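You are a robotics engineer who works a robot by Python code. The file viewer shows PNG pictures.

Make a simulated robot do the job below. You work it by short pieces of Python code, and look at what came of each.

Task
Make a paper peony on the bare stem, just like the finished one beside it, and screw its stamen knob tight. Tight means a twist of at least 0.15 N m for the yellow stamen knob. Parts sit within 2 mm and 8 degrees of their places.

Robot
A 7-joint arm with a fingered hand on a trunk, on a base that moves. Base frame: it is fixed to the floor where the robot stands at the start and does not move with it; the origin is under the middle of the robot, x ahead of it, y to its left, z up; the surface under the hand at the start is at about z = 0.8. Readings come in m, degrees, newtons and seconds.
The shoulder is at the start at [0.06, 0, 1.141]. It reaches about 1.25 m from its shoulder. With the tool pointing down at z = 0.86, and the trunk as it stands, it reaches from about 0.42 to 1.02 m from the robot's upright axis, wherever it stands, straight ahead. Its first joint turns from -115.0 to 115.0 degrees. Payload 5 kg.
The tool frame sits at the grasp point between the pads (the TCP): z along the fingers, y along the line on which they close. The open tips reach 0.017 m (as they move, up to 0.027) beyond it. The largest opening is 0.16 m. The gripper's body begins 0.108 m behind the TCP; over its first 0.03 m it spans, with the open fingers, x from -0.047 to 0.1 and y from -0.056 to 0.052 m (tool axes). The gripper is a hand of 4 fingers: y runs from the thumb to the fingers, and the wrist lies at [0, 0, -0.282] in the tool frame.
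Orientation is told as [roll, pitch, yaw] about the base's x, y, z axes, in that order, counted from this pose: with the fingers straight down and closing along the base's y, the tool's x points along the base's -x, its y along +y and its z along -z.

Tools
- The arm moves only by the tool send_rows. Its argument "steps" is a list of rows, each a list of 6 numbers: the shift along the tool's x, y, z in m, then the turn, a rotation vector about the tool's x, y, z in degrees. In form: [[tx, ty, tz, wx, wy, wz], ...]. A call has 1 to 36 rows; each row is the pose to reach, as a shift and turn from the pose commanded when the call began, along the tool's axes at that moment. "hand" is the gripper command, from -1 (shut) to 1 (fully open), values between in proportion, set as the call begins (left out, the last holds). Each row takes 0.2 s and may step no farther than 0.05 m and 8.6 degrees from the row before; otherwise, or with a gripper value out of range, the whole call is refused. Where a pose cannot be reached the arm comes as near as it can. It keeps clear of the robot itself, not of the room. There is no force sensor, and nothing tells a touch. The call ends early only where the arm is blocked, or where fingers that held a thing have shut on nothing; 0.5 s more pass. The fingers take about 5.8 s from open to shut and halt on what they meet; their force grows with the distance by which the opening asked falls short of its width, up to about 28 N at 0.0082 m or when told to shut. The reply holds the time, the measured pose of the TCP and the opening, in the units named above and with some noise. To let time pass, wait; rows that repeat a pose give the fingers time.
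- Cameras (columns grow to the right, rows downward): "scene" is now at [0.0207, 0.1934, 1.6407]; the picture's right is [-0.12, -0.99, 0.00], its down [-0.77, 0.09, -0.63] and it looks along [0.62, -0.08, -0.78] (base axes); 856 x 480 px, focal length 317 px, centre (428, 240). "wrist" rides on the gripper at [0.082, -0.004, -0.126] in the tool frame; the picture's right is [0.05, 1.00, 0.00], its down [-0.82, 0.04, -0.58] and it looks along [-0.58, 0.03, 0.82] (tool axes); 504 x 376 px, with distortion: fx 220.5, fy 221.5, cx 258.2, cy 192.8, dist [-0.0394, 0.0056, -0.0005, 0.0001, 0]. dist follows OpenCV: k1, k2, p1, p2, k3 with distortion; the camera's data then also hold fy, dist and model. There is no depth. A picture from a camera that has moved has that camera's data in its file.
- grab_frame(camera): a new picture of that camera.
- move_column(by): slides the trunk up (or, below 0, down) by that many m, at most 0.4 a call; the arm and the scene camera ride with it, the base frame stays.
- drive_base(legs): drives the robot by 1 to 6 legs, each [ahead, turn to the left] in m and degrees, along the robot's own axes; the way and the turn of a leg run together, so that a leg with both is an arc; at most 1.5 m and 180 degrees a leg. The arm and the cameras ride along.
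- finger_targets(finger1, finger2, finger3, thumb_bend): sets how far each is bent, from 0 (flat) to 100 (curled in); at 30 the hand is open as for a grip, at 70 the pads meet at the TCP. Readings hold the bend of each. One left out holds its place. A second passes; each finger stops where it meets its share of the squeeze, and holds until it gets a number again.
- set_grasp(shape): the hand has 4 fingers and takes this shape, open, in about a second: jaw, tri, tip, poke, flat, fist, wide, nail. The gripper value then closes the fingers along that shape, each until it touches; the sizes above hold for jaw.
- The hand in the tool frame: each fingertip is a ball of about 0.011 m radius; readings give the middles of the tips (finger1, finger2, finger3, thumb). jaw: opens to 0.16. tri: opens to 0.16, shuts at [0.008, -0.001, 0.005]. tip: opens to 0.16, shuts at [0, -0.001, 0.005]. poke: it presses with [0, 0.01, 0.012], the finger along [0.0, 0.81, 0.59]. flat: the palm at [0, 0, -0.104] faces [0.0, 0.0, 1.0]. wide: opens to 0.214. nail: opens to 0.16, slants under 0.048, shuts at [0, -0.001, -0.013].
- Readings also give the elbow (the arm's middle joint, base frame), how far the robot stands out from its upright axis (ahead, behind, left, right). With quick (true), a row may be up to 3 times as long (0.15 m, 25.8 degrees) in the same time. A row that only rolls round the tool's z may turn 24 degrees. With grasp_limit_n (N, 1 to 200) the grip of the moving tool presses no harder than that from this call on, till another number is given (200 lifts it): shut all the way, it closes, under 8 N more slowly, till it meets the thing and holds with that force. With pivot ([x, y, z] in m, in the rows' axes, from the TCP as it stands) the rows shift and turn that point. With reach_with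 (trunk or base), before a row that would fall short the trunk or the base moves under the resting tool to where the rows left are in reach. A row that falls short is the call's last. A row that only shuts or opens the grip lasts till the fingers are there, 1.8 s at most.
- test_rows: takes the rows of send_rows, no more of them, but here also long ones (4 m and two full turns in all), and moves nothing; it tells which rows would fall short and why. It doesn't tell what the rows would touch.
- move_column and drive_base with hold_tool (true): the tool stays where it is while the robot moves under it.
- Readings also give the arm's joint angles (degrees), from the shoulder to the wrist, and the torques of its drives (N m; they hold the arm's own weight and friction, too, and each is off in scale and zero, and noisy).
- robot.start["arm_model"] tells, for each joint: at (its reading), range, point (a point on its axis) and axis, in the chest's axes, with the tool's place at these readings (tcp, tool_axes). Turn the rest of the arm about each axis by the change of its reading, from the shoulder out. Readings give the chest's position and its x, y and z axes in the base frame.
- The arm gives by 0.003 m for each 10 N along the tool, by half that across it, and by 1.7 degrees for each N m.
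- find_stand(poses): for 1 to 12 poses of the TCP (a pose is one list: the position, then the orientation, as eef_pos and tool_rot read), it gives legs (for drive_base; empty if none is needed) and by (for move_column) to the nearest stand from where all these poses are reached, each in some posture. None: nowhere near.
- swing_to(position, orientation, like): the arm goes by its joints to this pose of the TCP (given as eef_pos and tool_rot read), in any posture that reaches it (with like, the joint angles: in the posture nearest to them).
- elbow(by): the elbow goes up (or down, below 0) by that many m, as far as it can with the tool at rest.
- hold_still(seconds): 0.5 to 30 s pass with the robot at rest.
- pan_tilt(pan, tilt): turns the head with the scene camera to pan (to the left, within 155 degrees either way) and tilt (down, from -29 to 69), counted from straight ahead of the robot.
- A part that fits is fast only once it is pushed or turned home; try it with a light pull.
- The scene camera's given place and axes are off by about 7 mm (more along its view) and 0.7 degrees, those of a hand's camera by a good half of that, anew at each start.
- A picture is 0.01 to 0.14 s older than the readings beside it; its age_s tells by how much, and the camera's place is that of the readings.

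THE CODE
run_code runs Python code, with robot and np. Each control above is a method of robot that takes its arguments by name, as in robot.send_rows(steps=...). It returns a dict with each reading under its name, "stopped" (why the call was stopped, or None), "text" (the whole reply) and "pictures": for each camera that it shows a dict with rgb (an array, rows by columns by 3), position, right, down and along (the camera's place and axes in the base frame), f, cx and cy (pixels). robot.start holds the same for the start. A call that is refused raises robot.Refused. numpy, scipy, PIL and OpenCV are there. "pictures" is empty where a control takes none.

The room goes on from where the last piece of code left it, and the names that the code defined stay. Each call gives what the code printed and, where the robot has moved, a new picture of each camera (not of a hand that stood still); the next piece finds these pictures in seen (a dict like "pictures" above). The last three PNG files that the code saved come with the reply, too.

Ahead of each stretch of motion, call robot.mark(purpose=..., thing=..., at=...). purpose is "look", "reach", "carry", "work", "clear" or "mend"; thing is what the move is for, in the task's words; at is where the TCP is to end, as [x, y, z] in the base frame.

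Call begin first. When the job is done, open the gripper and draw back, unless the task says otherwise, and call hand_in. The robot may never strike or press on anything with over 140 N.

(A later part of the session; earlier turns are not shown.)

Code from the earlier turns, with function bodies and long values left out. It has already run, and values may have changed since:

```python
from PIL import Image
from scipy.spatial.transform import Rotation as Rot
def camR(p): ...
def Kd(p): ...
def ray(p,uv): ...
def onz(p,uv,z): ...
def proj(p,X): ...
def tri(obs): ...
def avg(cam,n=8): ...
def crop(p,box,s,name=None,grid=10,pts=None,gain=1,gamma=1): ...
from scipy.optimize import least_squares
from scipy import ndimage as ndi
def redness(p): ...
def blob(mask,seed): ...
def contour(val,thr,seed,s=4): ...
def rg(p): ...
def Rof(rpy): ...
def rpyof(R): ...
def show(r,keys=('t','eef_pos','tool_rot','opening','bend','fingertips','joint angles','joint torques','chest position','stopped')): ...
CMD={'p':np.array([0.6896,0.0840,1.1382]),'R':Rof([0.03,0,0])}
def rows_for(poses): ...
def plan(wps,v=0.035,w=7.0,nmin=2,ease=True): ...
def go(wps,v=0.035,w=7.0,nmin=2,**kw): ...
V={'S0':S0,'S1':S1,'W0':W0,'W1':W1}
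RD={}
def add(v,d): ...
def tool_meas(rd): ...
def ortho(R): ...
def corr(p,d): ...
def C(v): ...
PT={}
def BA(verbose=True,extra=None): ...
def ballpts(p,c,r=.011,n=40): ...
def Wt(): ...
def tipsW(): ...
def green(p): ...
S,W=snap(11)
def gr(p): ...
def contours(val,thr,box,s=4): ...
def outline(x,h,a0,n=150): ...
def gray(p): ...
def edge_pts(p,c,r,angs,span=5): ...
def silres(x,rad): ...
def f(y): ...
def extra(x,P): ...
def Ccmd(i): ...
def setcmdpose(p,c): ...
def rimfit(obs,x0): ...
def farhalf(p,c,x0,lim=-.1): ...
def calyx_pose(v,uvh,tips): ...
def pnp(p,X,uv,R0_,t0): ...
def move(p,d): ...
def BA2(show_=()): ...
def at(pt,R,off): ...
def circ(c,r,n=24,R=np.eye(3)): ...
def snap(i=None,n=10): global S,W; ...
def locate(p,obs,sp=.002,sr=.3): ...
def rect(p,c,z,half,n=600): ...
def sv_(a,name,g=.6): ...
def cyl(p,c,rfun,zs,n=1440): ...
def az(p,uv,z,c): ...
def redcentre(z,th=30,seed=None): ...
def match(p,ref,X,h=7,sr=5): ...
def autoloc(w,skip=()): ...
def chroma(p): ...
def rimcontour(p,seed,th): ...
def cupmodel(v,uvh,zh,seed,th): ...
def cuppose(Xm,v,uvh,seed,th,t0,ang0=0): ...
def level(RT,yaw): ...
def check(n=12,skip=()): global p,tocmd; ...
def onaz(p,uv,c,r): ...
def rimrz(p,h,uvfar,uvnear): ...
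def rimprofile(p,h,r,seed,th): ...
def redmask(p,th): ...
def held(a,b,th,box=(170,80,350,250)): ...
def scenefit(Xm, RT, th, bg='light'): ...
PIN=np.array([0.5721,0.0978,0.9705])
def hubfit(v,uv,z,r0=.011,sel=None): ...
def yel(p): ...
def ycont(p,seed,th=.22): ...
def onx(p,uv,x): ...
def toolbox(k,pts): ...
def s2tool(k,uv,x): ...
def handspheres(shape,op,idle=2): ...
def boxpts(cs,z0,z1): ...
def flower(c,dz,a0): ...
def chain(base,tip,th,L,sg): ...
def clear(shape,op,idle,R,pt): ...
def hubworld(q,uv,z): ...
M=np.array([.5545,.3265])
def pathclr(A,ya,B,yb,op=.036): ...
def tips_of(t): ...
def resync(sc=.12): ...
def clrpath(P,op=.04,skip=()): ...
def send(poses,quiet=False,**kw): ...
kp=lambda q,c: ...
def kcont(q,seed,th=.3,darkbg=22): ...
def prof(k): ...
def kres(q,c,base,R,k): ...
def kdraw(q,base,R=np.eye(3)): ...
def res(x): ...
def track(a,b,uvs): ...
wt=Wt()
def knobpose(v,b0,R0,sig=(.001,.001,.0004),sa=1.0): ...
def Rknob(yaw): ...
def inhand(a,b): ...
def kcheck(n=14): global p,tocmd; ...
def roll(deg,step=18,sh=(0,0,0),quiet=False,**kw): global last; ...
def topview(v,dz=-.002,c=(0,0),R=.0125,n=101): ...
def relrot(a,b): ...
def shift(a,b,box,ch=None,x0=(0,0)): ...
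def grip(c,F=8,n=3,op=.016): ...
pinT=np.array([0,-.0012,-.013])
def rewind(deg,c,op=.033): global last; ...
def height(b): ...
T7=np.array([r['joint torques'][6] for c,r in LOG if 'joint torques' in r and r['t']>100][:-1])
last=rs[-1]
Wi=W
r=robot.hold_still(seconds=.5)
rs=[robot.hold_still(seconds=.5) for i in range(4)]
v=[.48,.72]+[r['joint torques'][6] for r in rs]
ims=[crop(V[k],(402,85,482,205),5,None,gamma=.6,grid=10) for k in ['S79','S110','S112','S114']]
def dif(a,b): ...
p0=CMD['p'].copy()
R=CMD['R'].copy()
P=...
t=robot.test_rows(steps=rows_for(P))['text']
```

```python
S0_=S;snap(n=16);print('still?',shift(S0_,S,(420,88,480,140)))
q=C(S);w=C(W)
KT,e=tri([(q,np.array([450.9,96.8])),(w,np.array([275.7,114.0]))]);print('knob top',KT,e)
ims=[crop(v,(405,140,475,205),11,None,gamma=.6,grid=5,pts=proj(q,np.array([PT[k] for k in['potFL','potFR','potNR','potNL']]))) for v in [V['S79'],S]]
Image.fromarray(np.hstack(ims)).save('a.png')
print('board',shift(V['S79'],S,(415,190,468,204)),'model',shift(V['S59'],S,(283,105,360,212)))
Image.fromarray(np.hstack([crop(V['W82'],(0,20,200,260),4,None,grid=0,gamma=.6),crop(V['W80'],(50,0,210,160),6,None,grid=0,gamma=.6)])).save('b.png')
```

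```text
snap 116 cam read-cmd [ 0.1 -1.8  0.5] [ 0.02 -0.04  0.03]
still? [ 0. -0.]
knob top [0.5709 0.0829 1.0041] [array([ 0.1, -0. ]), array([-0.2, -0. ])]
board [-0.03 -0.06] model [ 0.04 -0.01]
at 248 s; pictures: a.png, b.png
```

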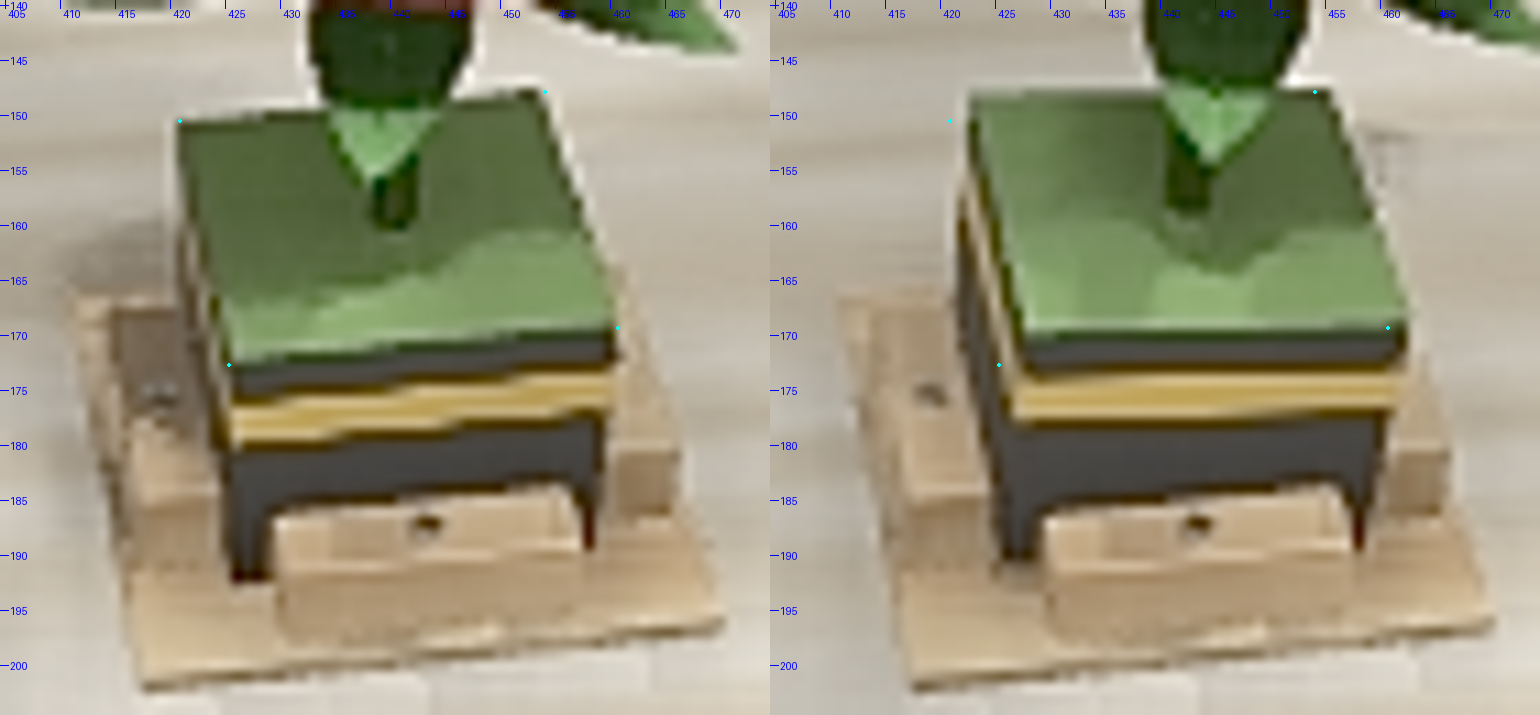

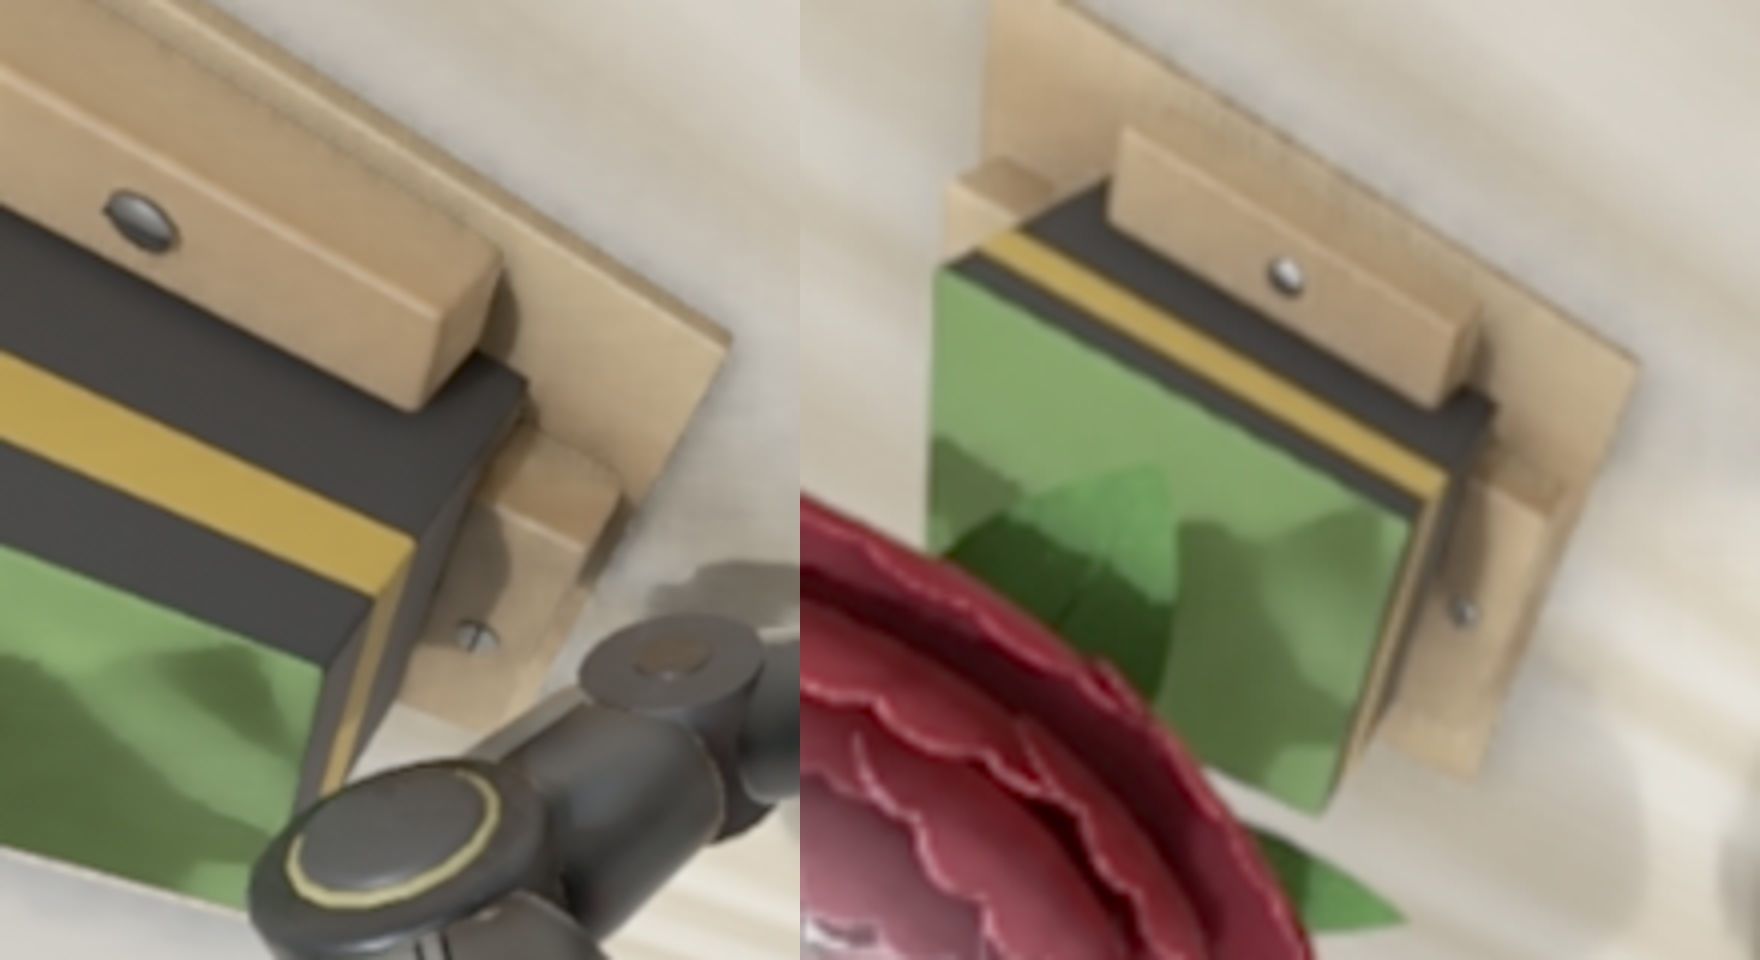

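```python
robot.mark(purpose='mend',thing='pot of the new peony',at=[0.571,0.082,0.992])
Rl=Rof([0,0,180]);Rt=Rot.from_euler('x',4.4,degrees=True).as_matrix()@Rl;ax=Rt@[0,0,-1];print(ax)
P=plan([at(KT+[0,.0005,0]+ax*.036,Rt,pinT)],v=0.012);t=robot.test_rows(steps=rows_for(P))['text'];print(t)
if 'every row' in t:
    send(P,hand=.038/.08-1,grasp_limit_n=200)
    snap(n=10);w=C(W);u=np.round(proj(w,KT)).astype(int)
    a=crop(W,(u[0]-40,u[1]-40,u[0]+40,u[1]+40),10,None,gamma=.6,pts=proj(w,circ(KT,.012)));b=crop(S,(410,55,490,135),10,None,gamma=.6)
    Image.fromarray(np.hstack([a,b])).save('a.png')
```

```text
[ 0.     -0.0767  0.9971]
every row is in reach
fingertips at the last pose, as now bent (base frame): [[0.6, -0.045, 1.033], [0.57, -0.01, 1.013], [0.54, -0.042, 1.031], [0.57, 0.173, 1.03]]
cmd [0.5709 0.0804 1.0269] [ -4.4   0.  180. ]
t 250.2
eef_pos [0.5699, 0.0811, 1.0274]
tool_rot [-4.1, 0.0, -179.9]
opening 0.0558
bend [1.0, 64.0, 3.0, 50.0]
fingertips [[0.0299, 0.1253, -0.0149], [0.0001, 0.0321, -0.0105], [-0.0299, 0.1204, -0.0119], [-0.0005, -0.0494, 0.0022]]
joint angles [-6.3, 0.9, 0.3, 92.1, 4.2, 86.4, 96.3]
joint torques [-2.12, -21.32, -0.11, -16.54, -0.23, -0.03, 0.41]
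chest position [-0.0002, 0.0009, 0.7906]
stopped None
snap 117 cam read-cmd [-1.3 -2.3  1.2] [-0.09 -0.11  0.21]
at 251 s; pictures: scene, wrist, a.png
```

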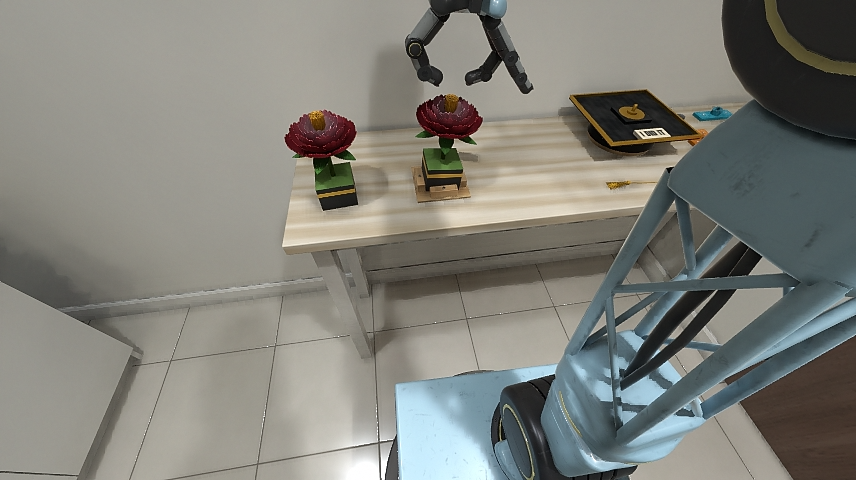

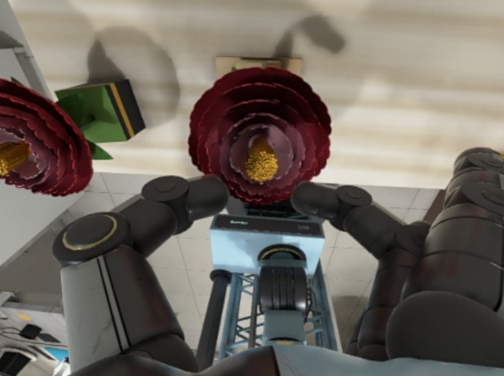

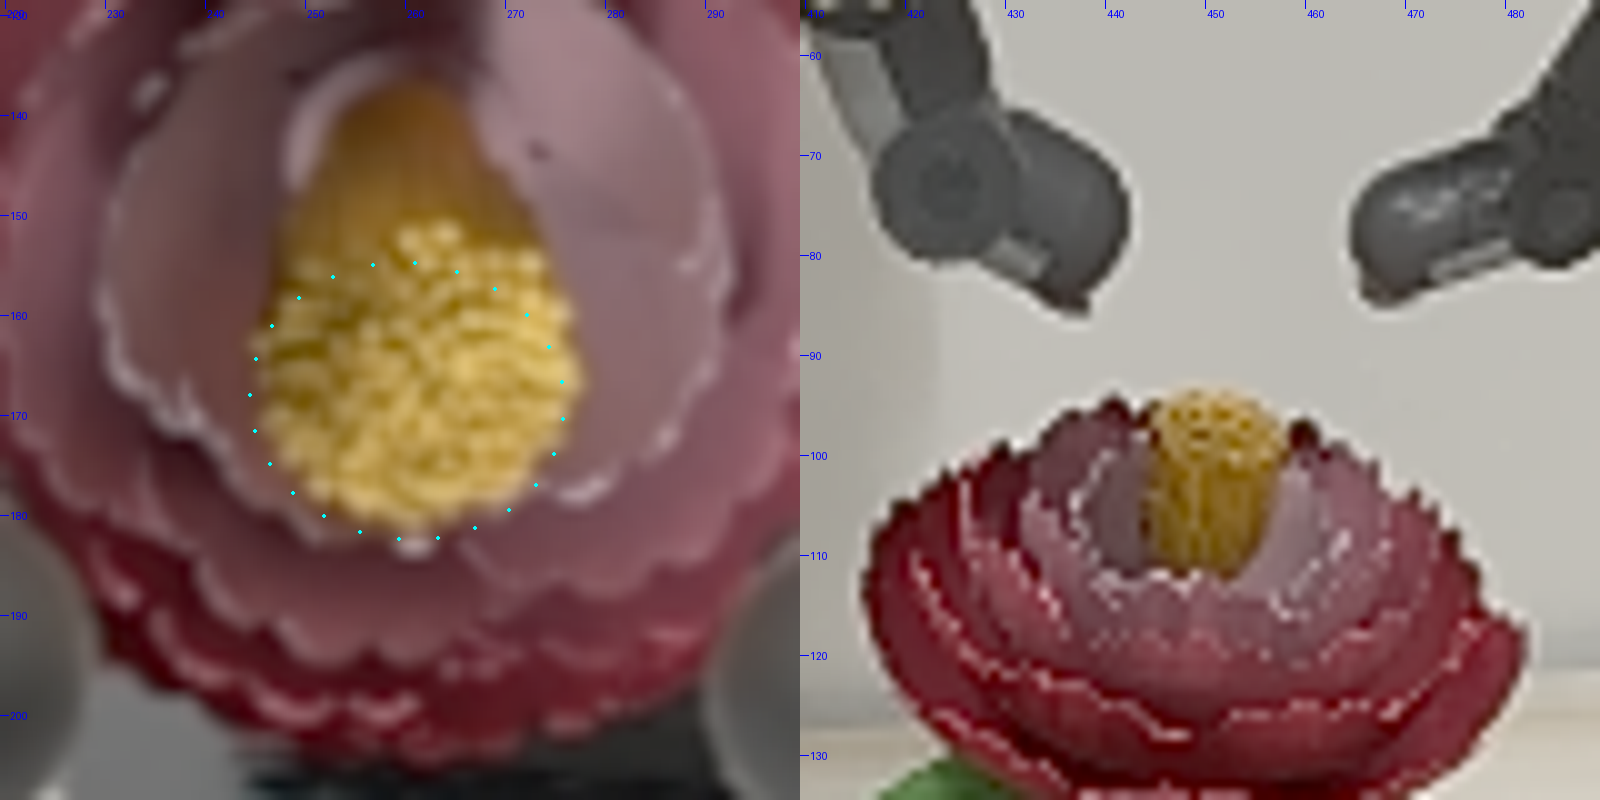

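```python
KT2,e=tri([(C(S),np.array([450.9,96.8])),(w,np.array([261.0,166.6]))]);print(KT2,e)
c=np.array([KT2[0]+.0002,KT2[1],1.0035])
go([at(c,Rt,pinT)],v=0.012)
send([at(c,Rt,pinT)]*4,hand=.018/.08-1,grasp_limit_n=5)
snap(n=10);Wm=W
a=crop(W,(215,140,305,230),9,None,gamma=.6);b=crop(S,(405,60,495,150),9,None,gamma=.6)
Image.fromarray(np.hstack([a,b])).save('a.png');relrot(V['W114'],W)
```

```text
[0.5727 0.0825 1.0031] [array([ 0.1, -0. ]), array([-0.2, -0.1])]
cmd [0.5729 0.0823 0.9904] [ -4.4   0.  180. ]
t 252.2
eef_pos [0.5721, 0.0827, 0.9909]
tool_rot [-4.1, 0.0, -179.9]
opening 0.0386
bend [1.0, 65.0, 7.0, 50.0]
fingertips [[0.0299, 0.1253, -0.0149], [0.0, 0.0304, -0.0122], [-0.0298, 0.1175, -0.0086], [-0.0009, -0.0321, -0.0142]]
joint angles [-6.4, 1.2, 0.5, 96.5, 4.2, 81.9, 96.1]
joint torques [-1.4, -21.43, -0.07, -16.54, -0.14, 0.01, 0.37]
chest position [-0.0002, 0.0009, 0.7906]
stopped None
cmd [0.5729 0.0823 0.9904] [ -4.4   0.  180. ]
t 254.2
eef_pos [0.5722, 0.083, 0.9912]
tool_rot [-4.1, 0.0, -179.9]
opening 0.0216
bend [20.0, 71.0, 20.0, 53.0]
fingertips [[0.0302, 0.1031, 0.0013], [0.0007, 0.0193, -0.0126], [-0.0304, 0.1038, 0.0013], [-0.0004, -0.0255, -0.0141]]
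joint angles [-6.4, 1.1, 0.5, 96.4, 4.2, 81.8, 96.2]
joint torques [-1.4, -20.82, -0.14, -16.43, -0.66, 0.25, 0.4]
chest position [-0.0002, 0.001, 0.7906]
stopped None
snap 118 cam read-cmd [-1.6 -2.1  0.7] [-0.23 -0.07  0.2 ]
knob turned ccw in the picture by 5 deg, shift (right, down) mm -1.50 0.50, score 0.72 (next 0.26)
at 254 s; pictures: scene, wrist, a.png
```

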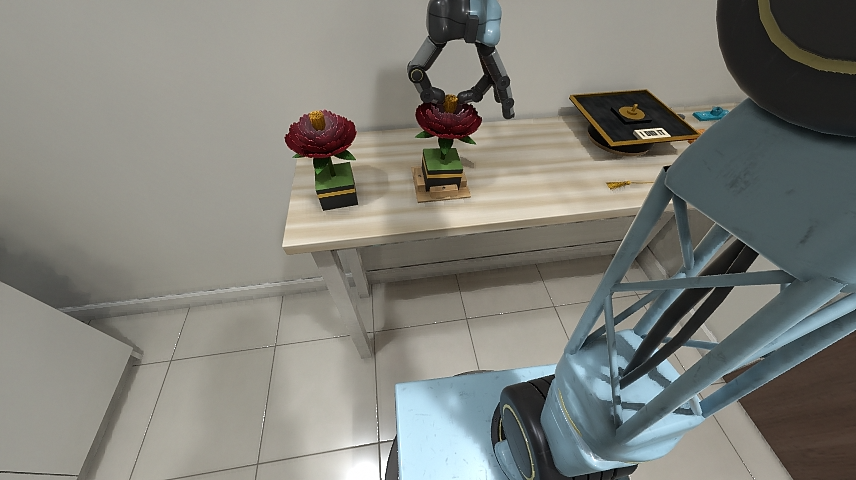

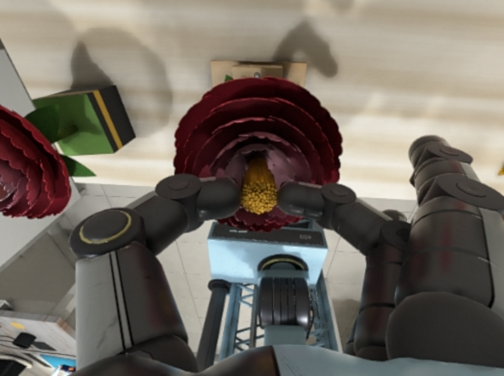

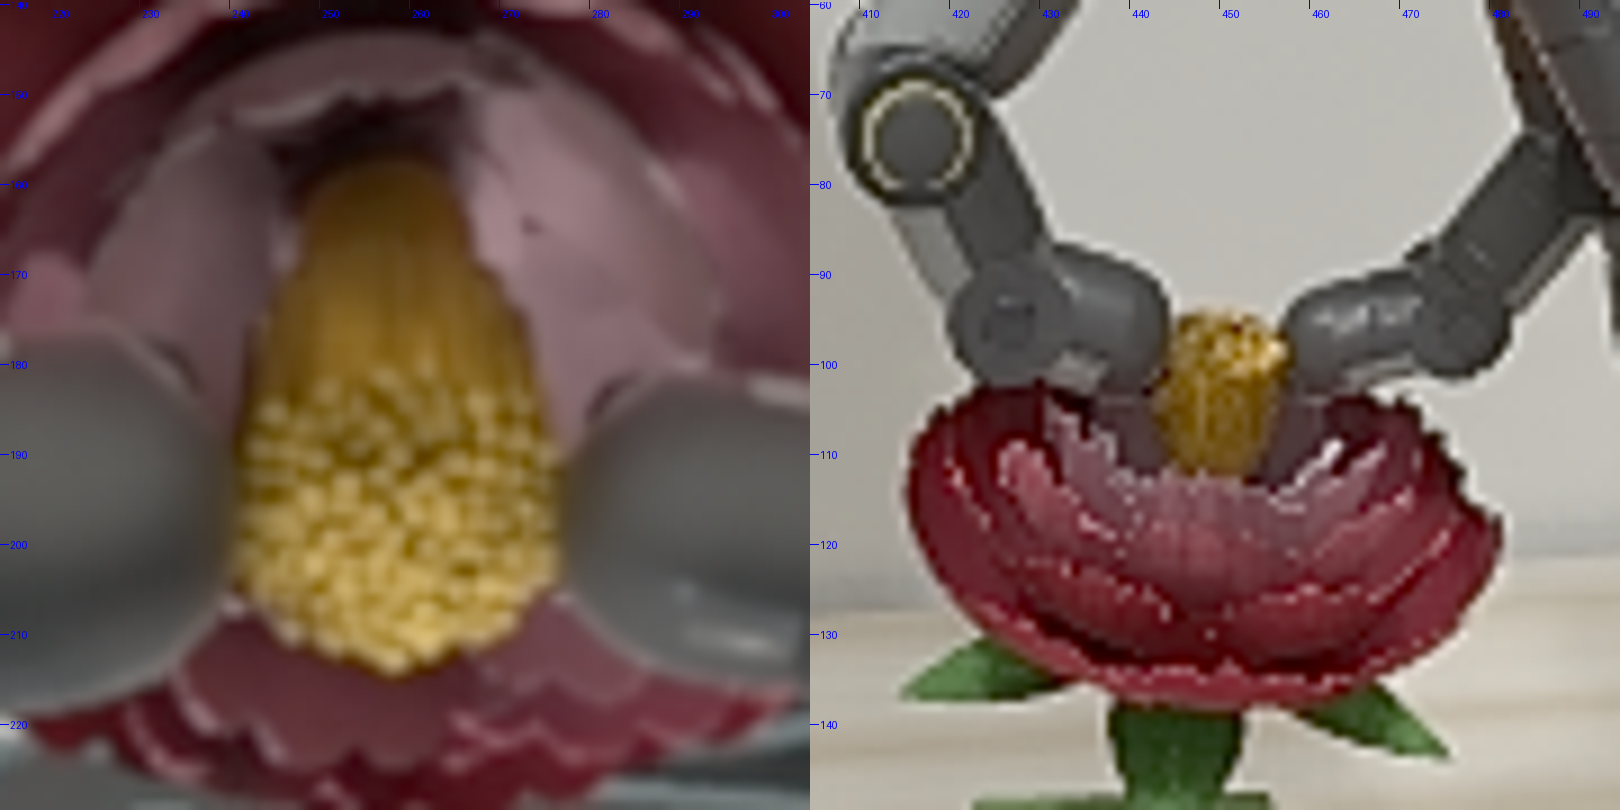

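```python
robot.mark(purpose='mend',thing='pot of the new peony',at=[0.572,0.097,0.987])
go([at([.5724,.0980,1.0000],Rl,pinT)],v=0.003,w=1)
snap(n=12);relrot(Wm,W)
print('pot',shift(V['S79'],S,(418,165,462,185)),'pot far',shift(V['S79'],S,(417,146,431,158)),shift(V['S79'],S,(447,143,460,156)),'leafL',shift(V['S79'],S,(408,132,424,143)),'leafR',shift(V['S79'],S,(455,135,473,147)))
ims=[crop(v,(402,75,482,205),6,None,gamma=.6,grid=10) for v in [V['S79'],V['S114'],S]]
Image.fromarray(np.hstack(ims)).save('a.png')
```

```text
cmd [0.5724 0.0968 0.987 ] [  0.   0. 180.]
t 255.8
eef_pos [0.5718, 0.0973, 0.9875]
tool_rot [-0.1, 0.2, -180.0]
opening 0.0217
bend [21.0, 71.0, 21.0, 54.0]
fingertips [[0.0296, 0.1008, 0.0026], [0.0007, 0.0193, -0.0126], [-0.0304, 0.101, 0.0018], [-0.0004, -0.0257, -0.014]]
joint angles [-8.4, 1.7, 2.2, 96.1, -0.1, 82.0, 100.6]
joint torques [-1.23, -19.52, -0.07, -15.63, -0.47, -0.17, 0.41]
chest position [-0.0003, 0.001, 0.7906]
stopped None
snap 119 cam read-cmd [-0.5 -2.8  0.7] [-0.01 -0.23  0.17]
knob turned ccw in the picture by 0 deg, shift (right, down) mm 0.75 0.50, score 0.75 (next 0.24)
pot [0.15 0.1 ] pot far [-0.26  0.21] [0.31 0.35] leafL [0.54 0.58] leafR [ 0.46 -0.15]
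at 256 s; pictures: scene, wrist, a.png
```

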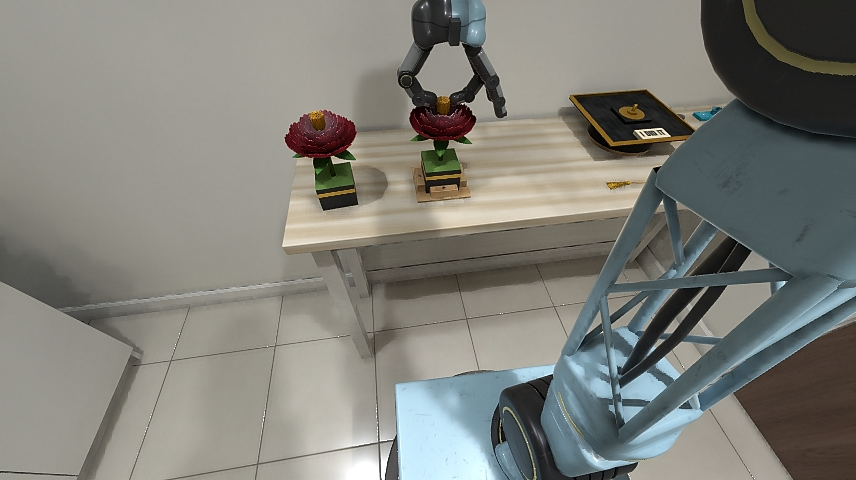

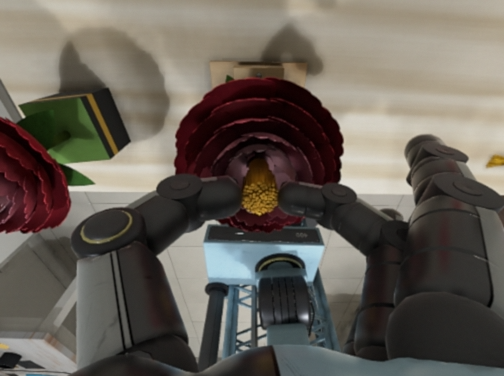

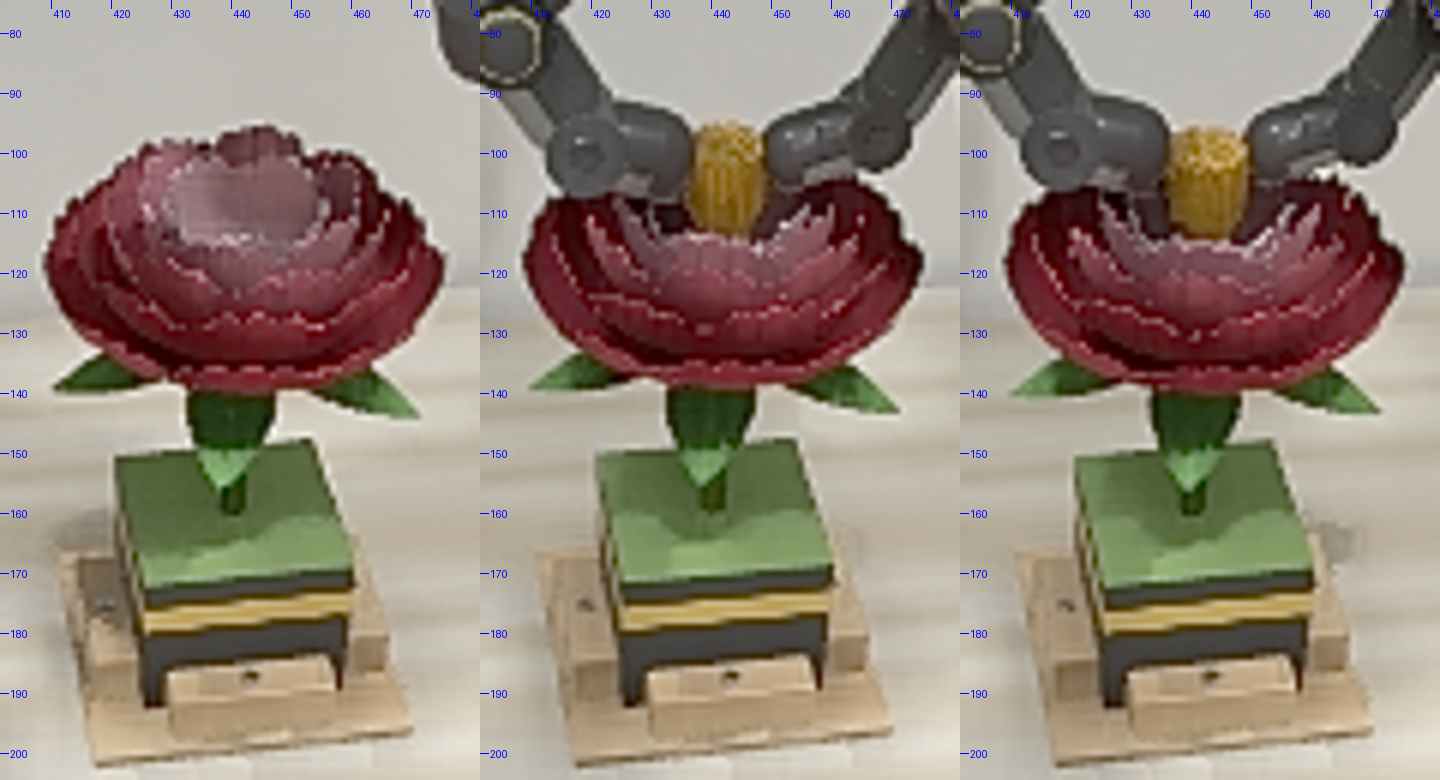

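```python
def polar(v,c,z,r0,r1):
    a=np.radians(np.arange(-75,75,.25));rs=np.linspace(r0,r1,30)
    X=np.stack([c[0]+rs[None]*np.cos(a)[:,None],c[1]+rs[None]*np.sin(a)[:,None],np.full((len(a),30),z)],-1)
    u=proj(wt,X.reshape(-1,3)).reshape(len(a),30,2);I=ndi.map_coordinates(np.log(np.asarray(v['rgb'],float).sum(2)+10),[u[...,1],u[...,0]],order=3);return I-ndi.gaussian_filter(I,(16,5))
def rot2(a,b,z,r0,r1):
    A=polar(a,(0,-.0015),z,r0,r1)
    def f(x):
        B=polar(b,(x[0],-.0015+x[1]),z+x[3],r0,r1);B=ndi.shift(B,(x[2]*4,0),order=1,mode='nearest');return (A-B)[40:-40].ravel()
    s=min((least_squares(f,[-.001,-.0005,a0,0],x_scale=[.001,.001,1,.001]) for a0 in(-3.1,-1.1,0.1,1.1,3.1)),key=lambda s:s.cost);print('cups turned ccw %.1f deg'%s.x[2],s.x[[0,1,3]]*1e3)
rot2(V['W114'],W,.006,.022,.038);rot2(V['W114'],W,.014,.04,.058)
for k in ['W110','W112','W114']: print(k,'hand yaw',RD[int(k[1:])][0]['tool_rot'][2],end=' ');relrot(V[k],W)
ims=[crop(v,(205,115,315,230),7,None,gamma=.55,grid=5) for v in [V['W114'],W]]
Image.fromarray(np.hstack(ims)).save('a.png')
```

```text
cups turned ccw 2.8 deg [-1.8123 -0.5544 -0.3936]
cups turned ccw 3.1 deg [-2.2349 -0.8288  0.6839]
W110 hand yaw -158.9 knob turned ccw in the picture by 8 deg, shift (right, down) mm -0.25 1.00, score 0.68 (next 0.29)
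W112 hand yaw -172.6 knob turned ccw in the picture by 6 deg, shift (right, down) mm -0.75 1.00, score 0.72 (next 0.27)
W114 hand yaw -179.4 knob turned ccw in the picture by 5 deg, shift (right, down) mm -0.75 1.25, score 0.72 (next 0.28)
at 256 s; pictures: a.png
```

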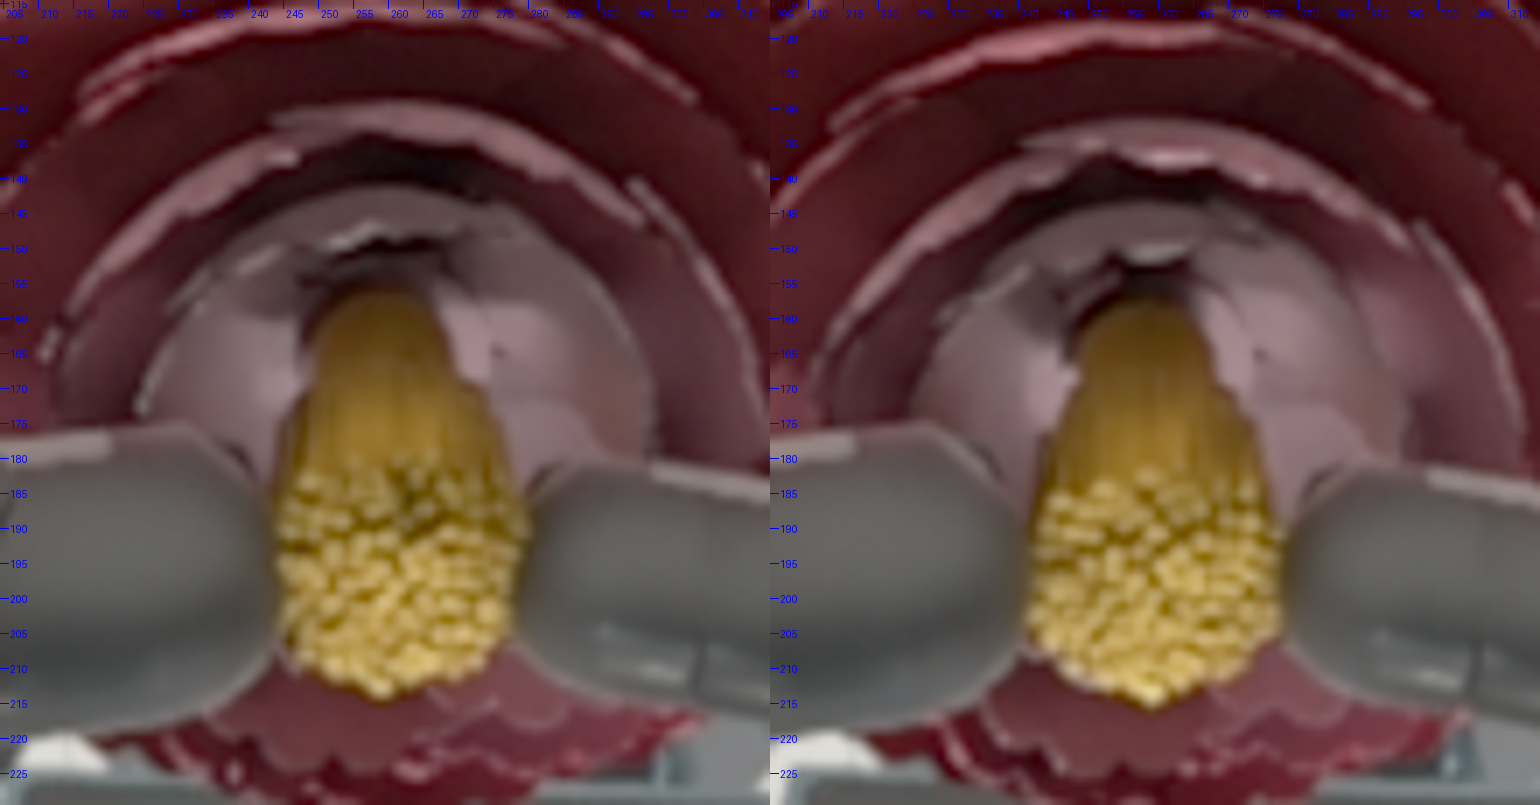

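```python
robot.mark(purpose='clear',thing='yellow stamen knob',at=[0.55,0.097,1.10])
send([(CMD['p'],CMD['R'])],hand=.042/.08-1)
if last['opening']>.036:
    P=plan([(CMD['p']+[0,0,.045],CMD['R']),(np.array([.55,.097,1.10]),CMD['R'])],v=0.025)
    send(P,hand=1,grasp_limit_n=200)
    snap(n=16);q=C(S)
    print('pot',shift(V['S79'],S,(418,165,462,185)),'board',shift(V['S79'],S,(415,190,468,204)),'model',shift(V['S59'],S,(283,105,360,212)))
    crop(S,(275,80,490,220),7,'a.png',gamma=.65,grid=0)
    a=crop(S,(402,85,482,150),10,None,gamma=.6,pts=np.vstack([proj(q,circ(np.r_[PIN[:2],z],r,n=40)) for r,z in[(.065,.963),(.055,.975),(.0445,.982),(.035,.9865),(.012,.999)]]))
    b=crop(S,(280,100,360,165),10,None,gamma=.6,pts=np.vstack([proj(q,circ(np.r_[M+[-.0015,0],z-.0045],r,n=40)) for r,z in[(.065,.963),(.055,.975),(.0445,.982),(.035,.9865),(.012,.999)]]))
    Image.fromarray(np.hstack([a,b])).save('b.png')
    u=np.round(proj(C(W),PIN)).astype(int);crop(W,(u[0]-65,u[1]-65,u[0]+65,u[1]+65),7,'c.png',gamma=.6)
```

```text
cmd [0.5724 0.0968 0.987 ] [  0.   0. 180.]
t 257.7
eef_pos [0.5726, 0.0977, 0.9863]
tool_rot [-0.2, 0.3, -179.9]
opening 0.0387
bend [7.0, 67.0, 7.0, 50.0]
fingertips [[0.0295, 0.1174, -0.0088], [-0.0006, 0.0278, -0.013], [-0.0297, 0.1178, -0.0095], [-0.0003, -0.0336, -0.0135]]
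joint angles [-8.4, 1.7, 2.2, 96.1, 0.2, 81.9, 100.5]
joint torques [-1.49, -20.08, -0.2, -15.36, -0.69, 0.04, 0.34]
chest position [-0.0002, 0.0009, 0.7906]
stopped None
cmd [0.55  0.097 1.1  ] [  0.   0. 180.]
t 260.0
eef_pos [0.5492, 0.0967, 1.0981]
tool_rot [0.0, 0.2, -179.9]
opening 0.1453
bend [1.0, 32.0, 2.0, 34.0]
fingertips [[0.0301, 0.1254, -0.0152], [-0.0001, 0.0877, 0.0059], [-0.0298, 0.1224, -0.0128], [-0.0005, -0.0867, 0.0052]]
joint angles [-8.6, 0.1, 2.6, 84.0, 0.1, 95.6, 101.1]
joint torques [-1.67, -19.45, -0.28, -16.09, -0.28, 0.09, 0.32]
chest position [-0.0002, 0.0009, 0.7906]
stopped None
snap 120 cam read-cmd [-0.3 -2.4 -1. ] [ 0.15 -0.21  0.19]
pot [0.12 0.12] board [-0.05  0.05] model [0.05 0.01]
at 260 s; pictures: scene, wrist, a.png, b.png, c.png
```

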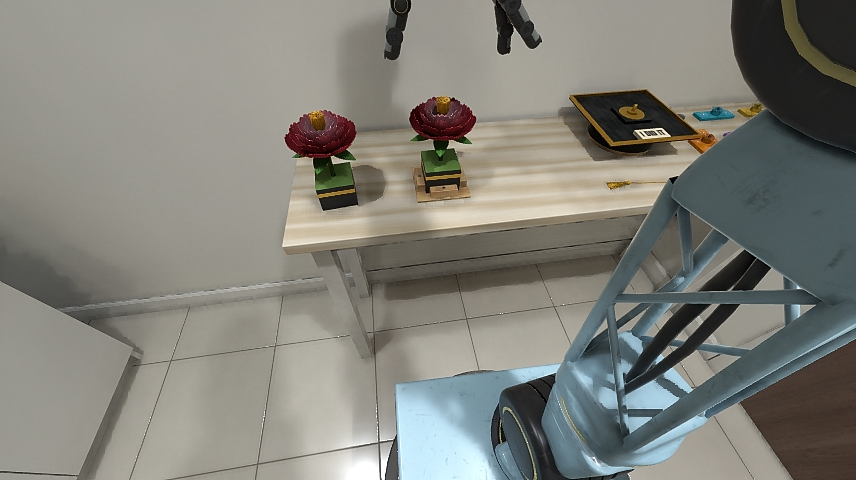

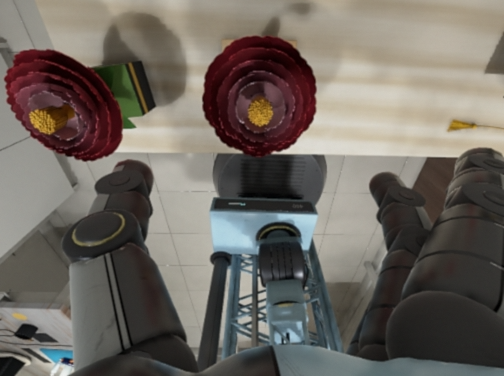

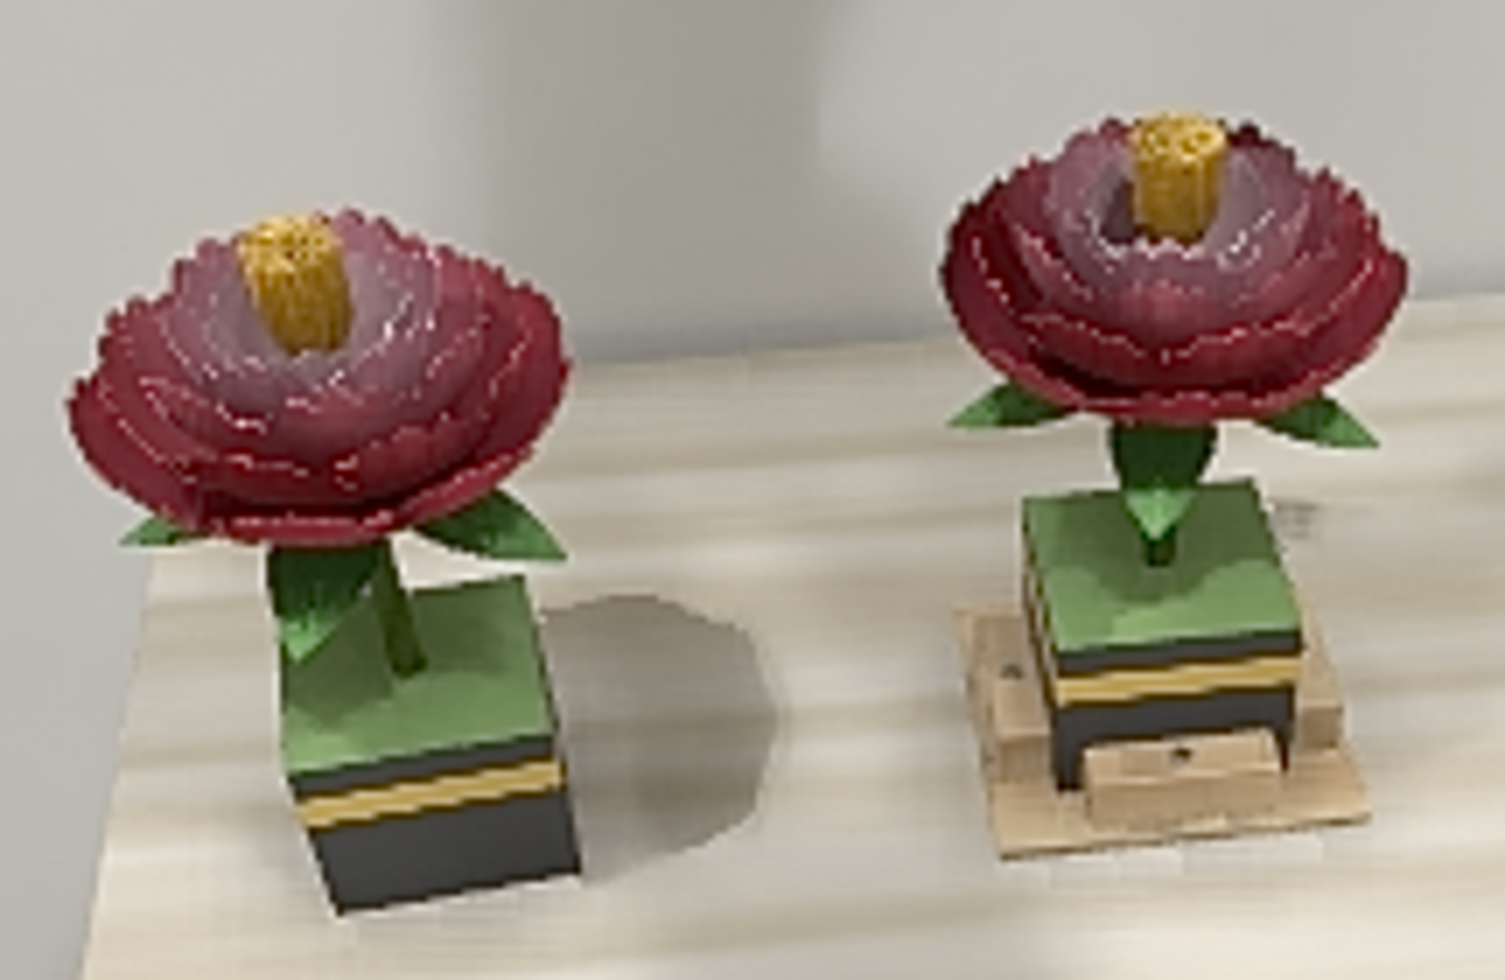

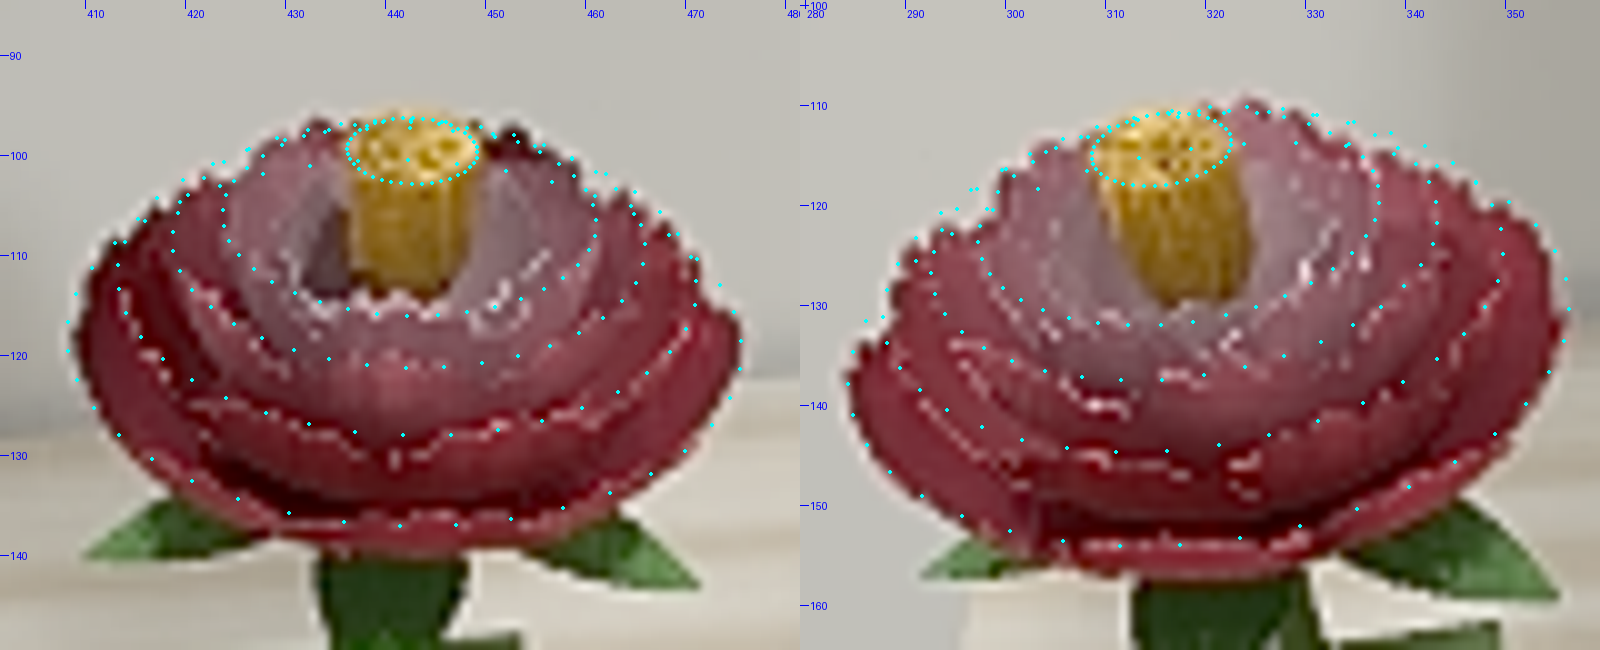

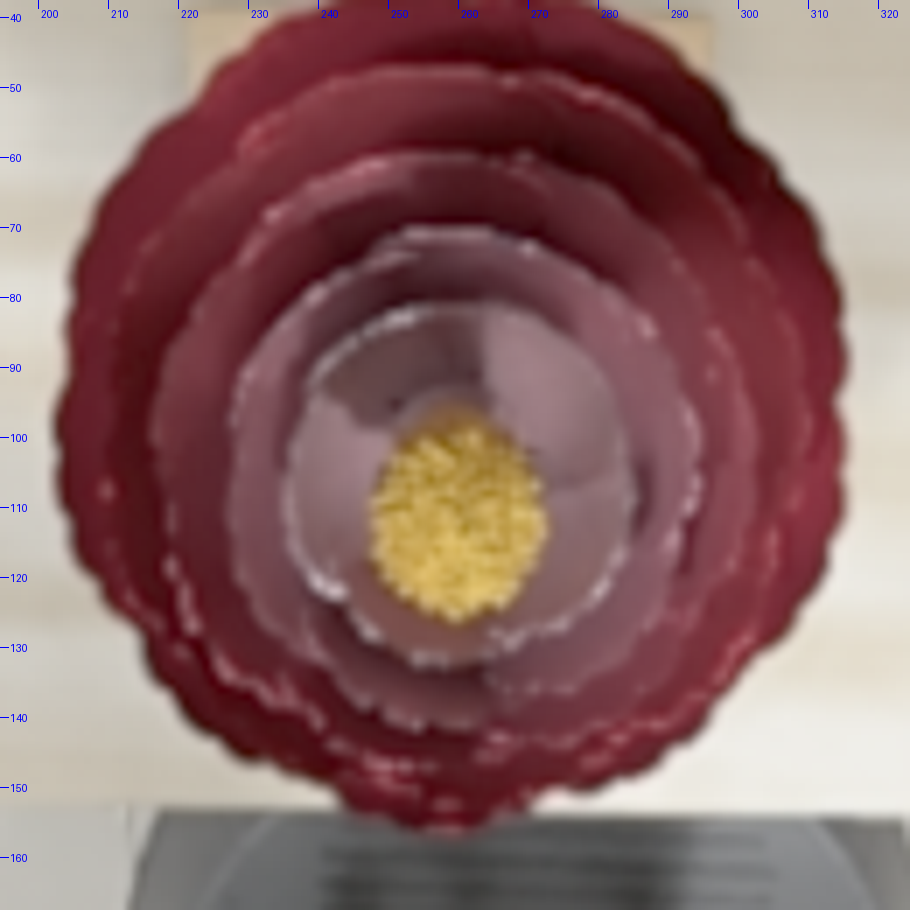

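```python
ref=[k for k in ['S1','S2','S3'] if k in V and abs(V[k]['position'][2]-S['position'][2])<.01][0];print(ref)
Image.fromarray(np.vstack([crop(V[ref],(270,70,800,230),3,None,grid=0),crop(S,(270,70,800,230),3,None,grid=0)])).save('a.png')
for n,b in [('model',(283,105,360,212)),('board',(415,190,468,204)),('tassel',(603,177,640,192)),('cap',(630,120,690,150))]: print(n,shift(V[ref],S,b))
```

```text
S1
model [-0.16 -0.49]
board [-0.22 -0.27]
tassel [ 0.55 -0.36]
cap [-5.54 -3.16]
at 260 s; pictures: a.png
```

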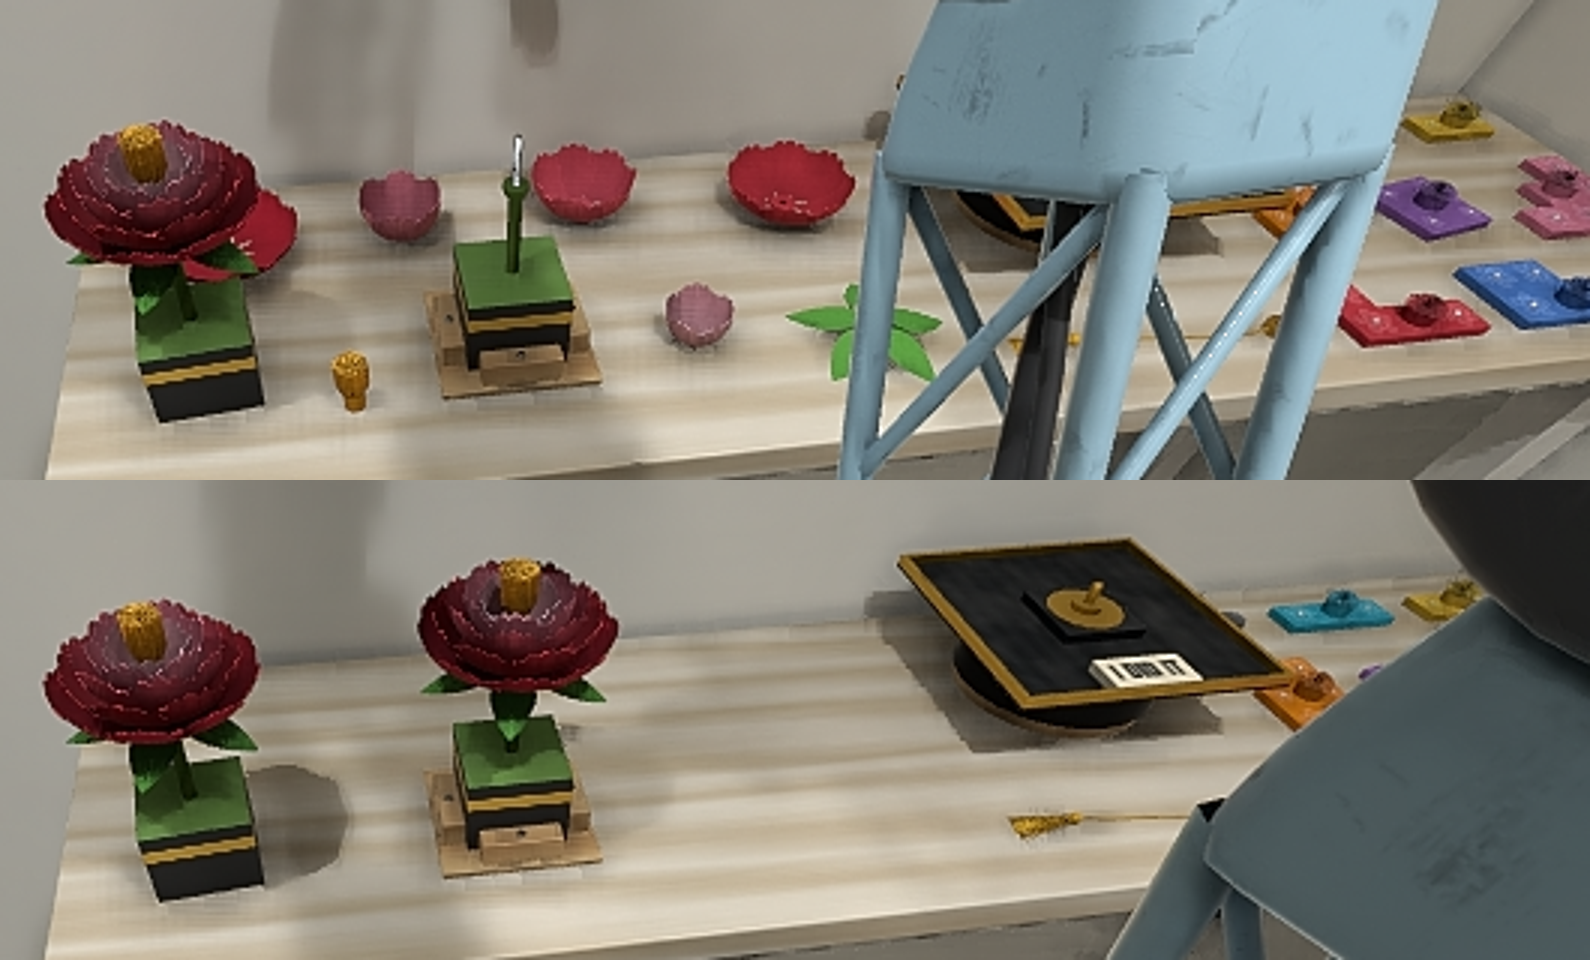

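Request:
hand_in()

```text
Handed in.
```

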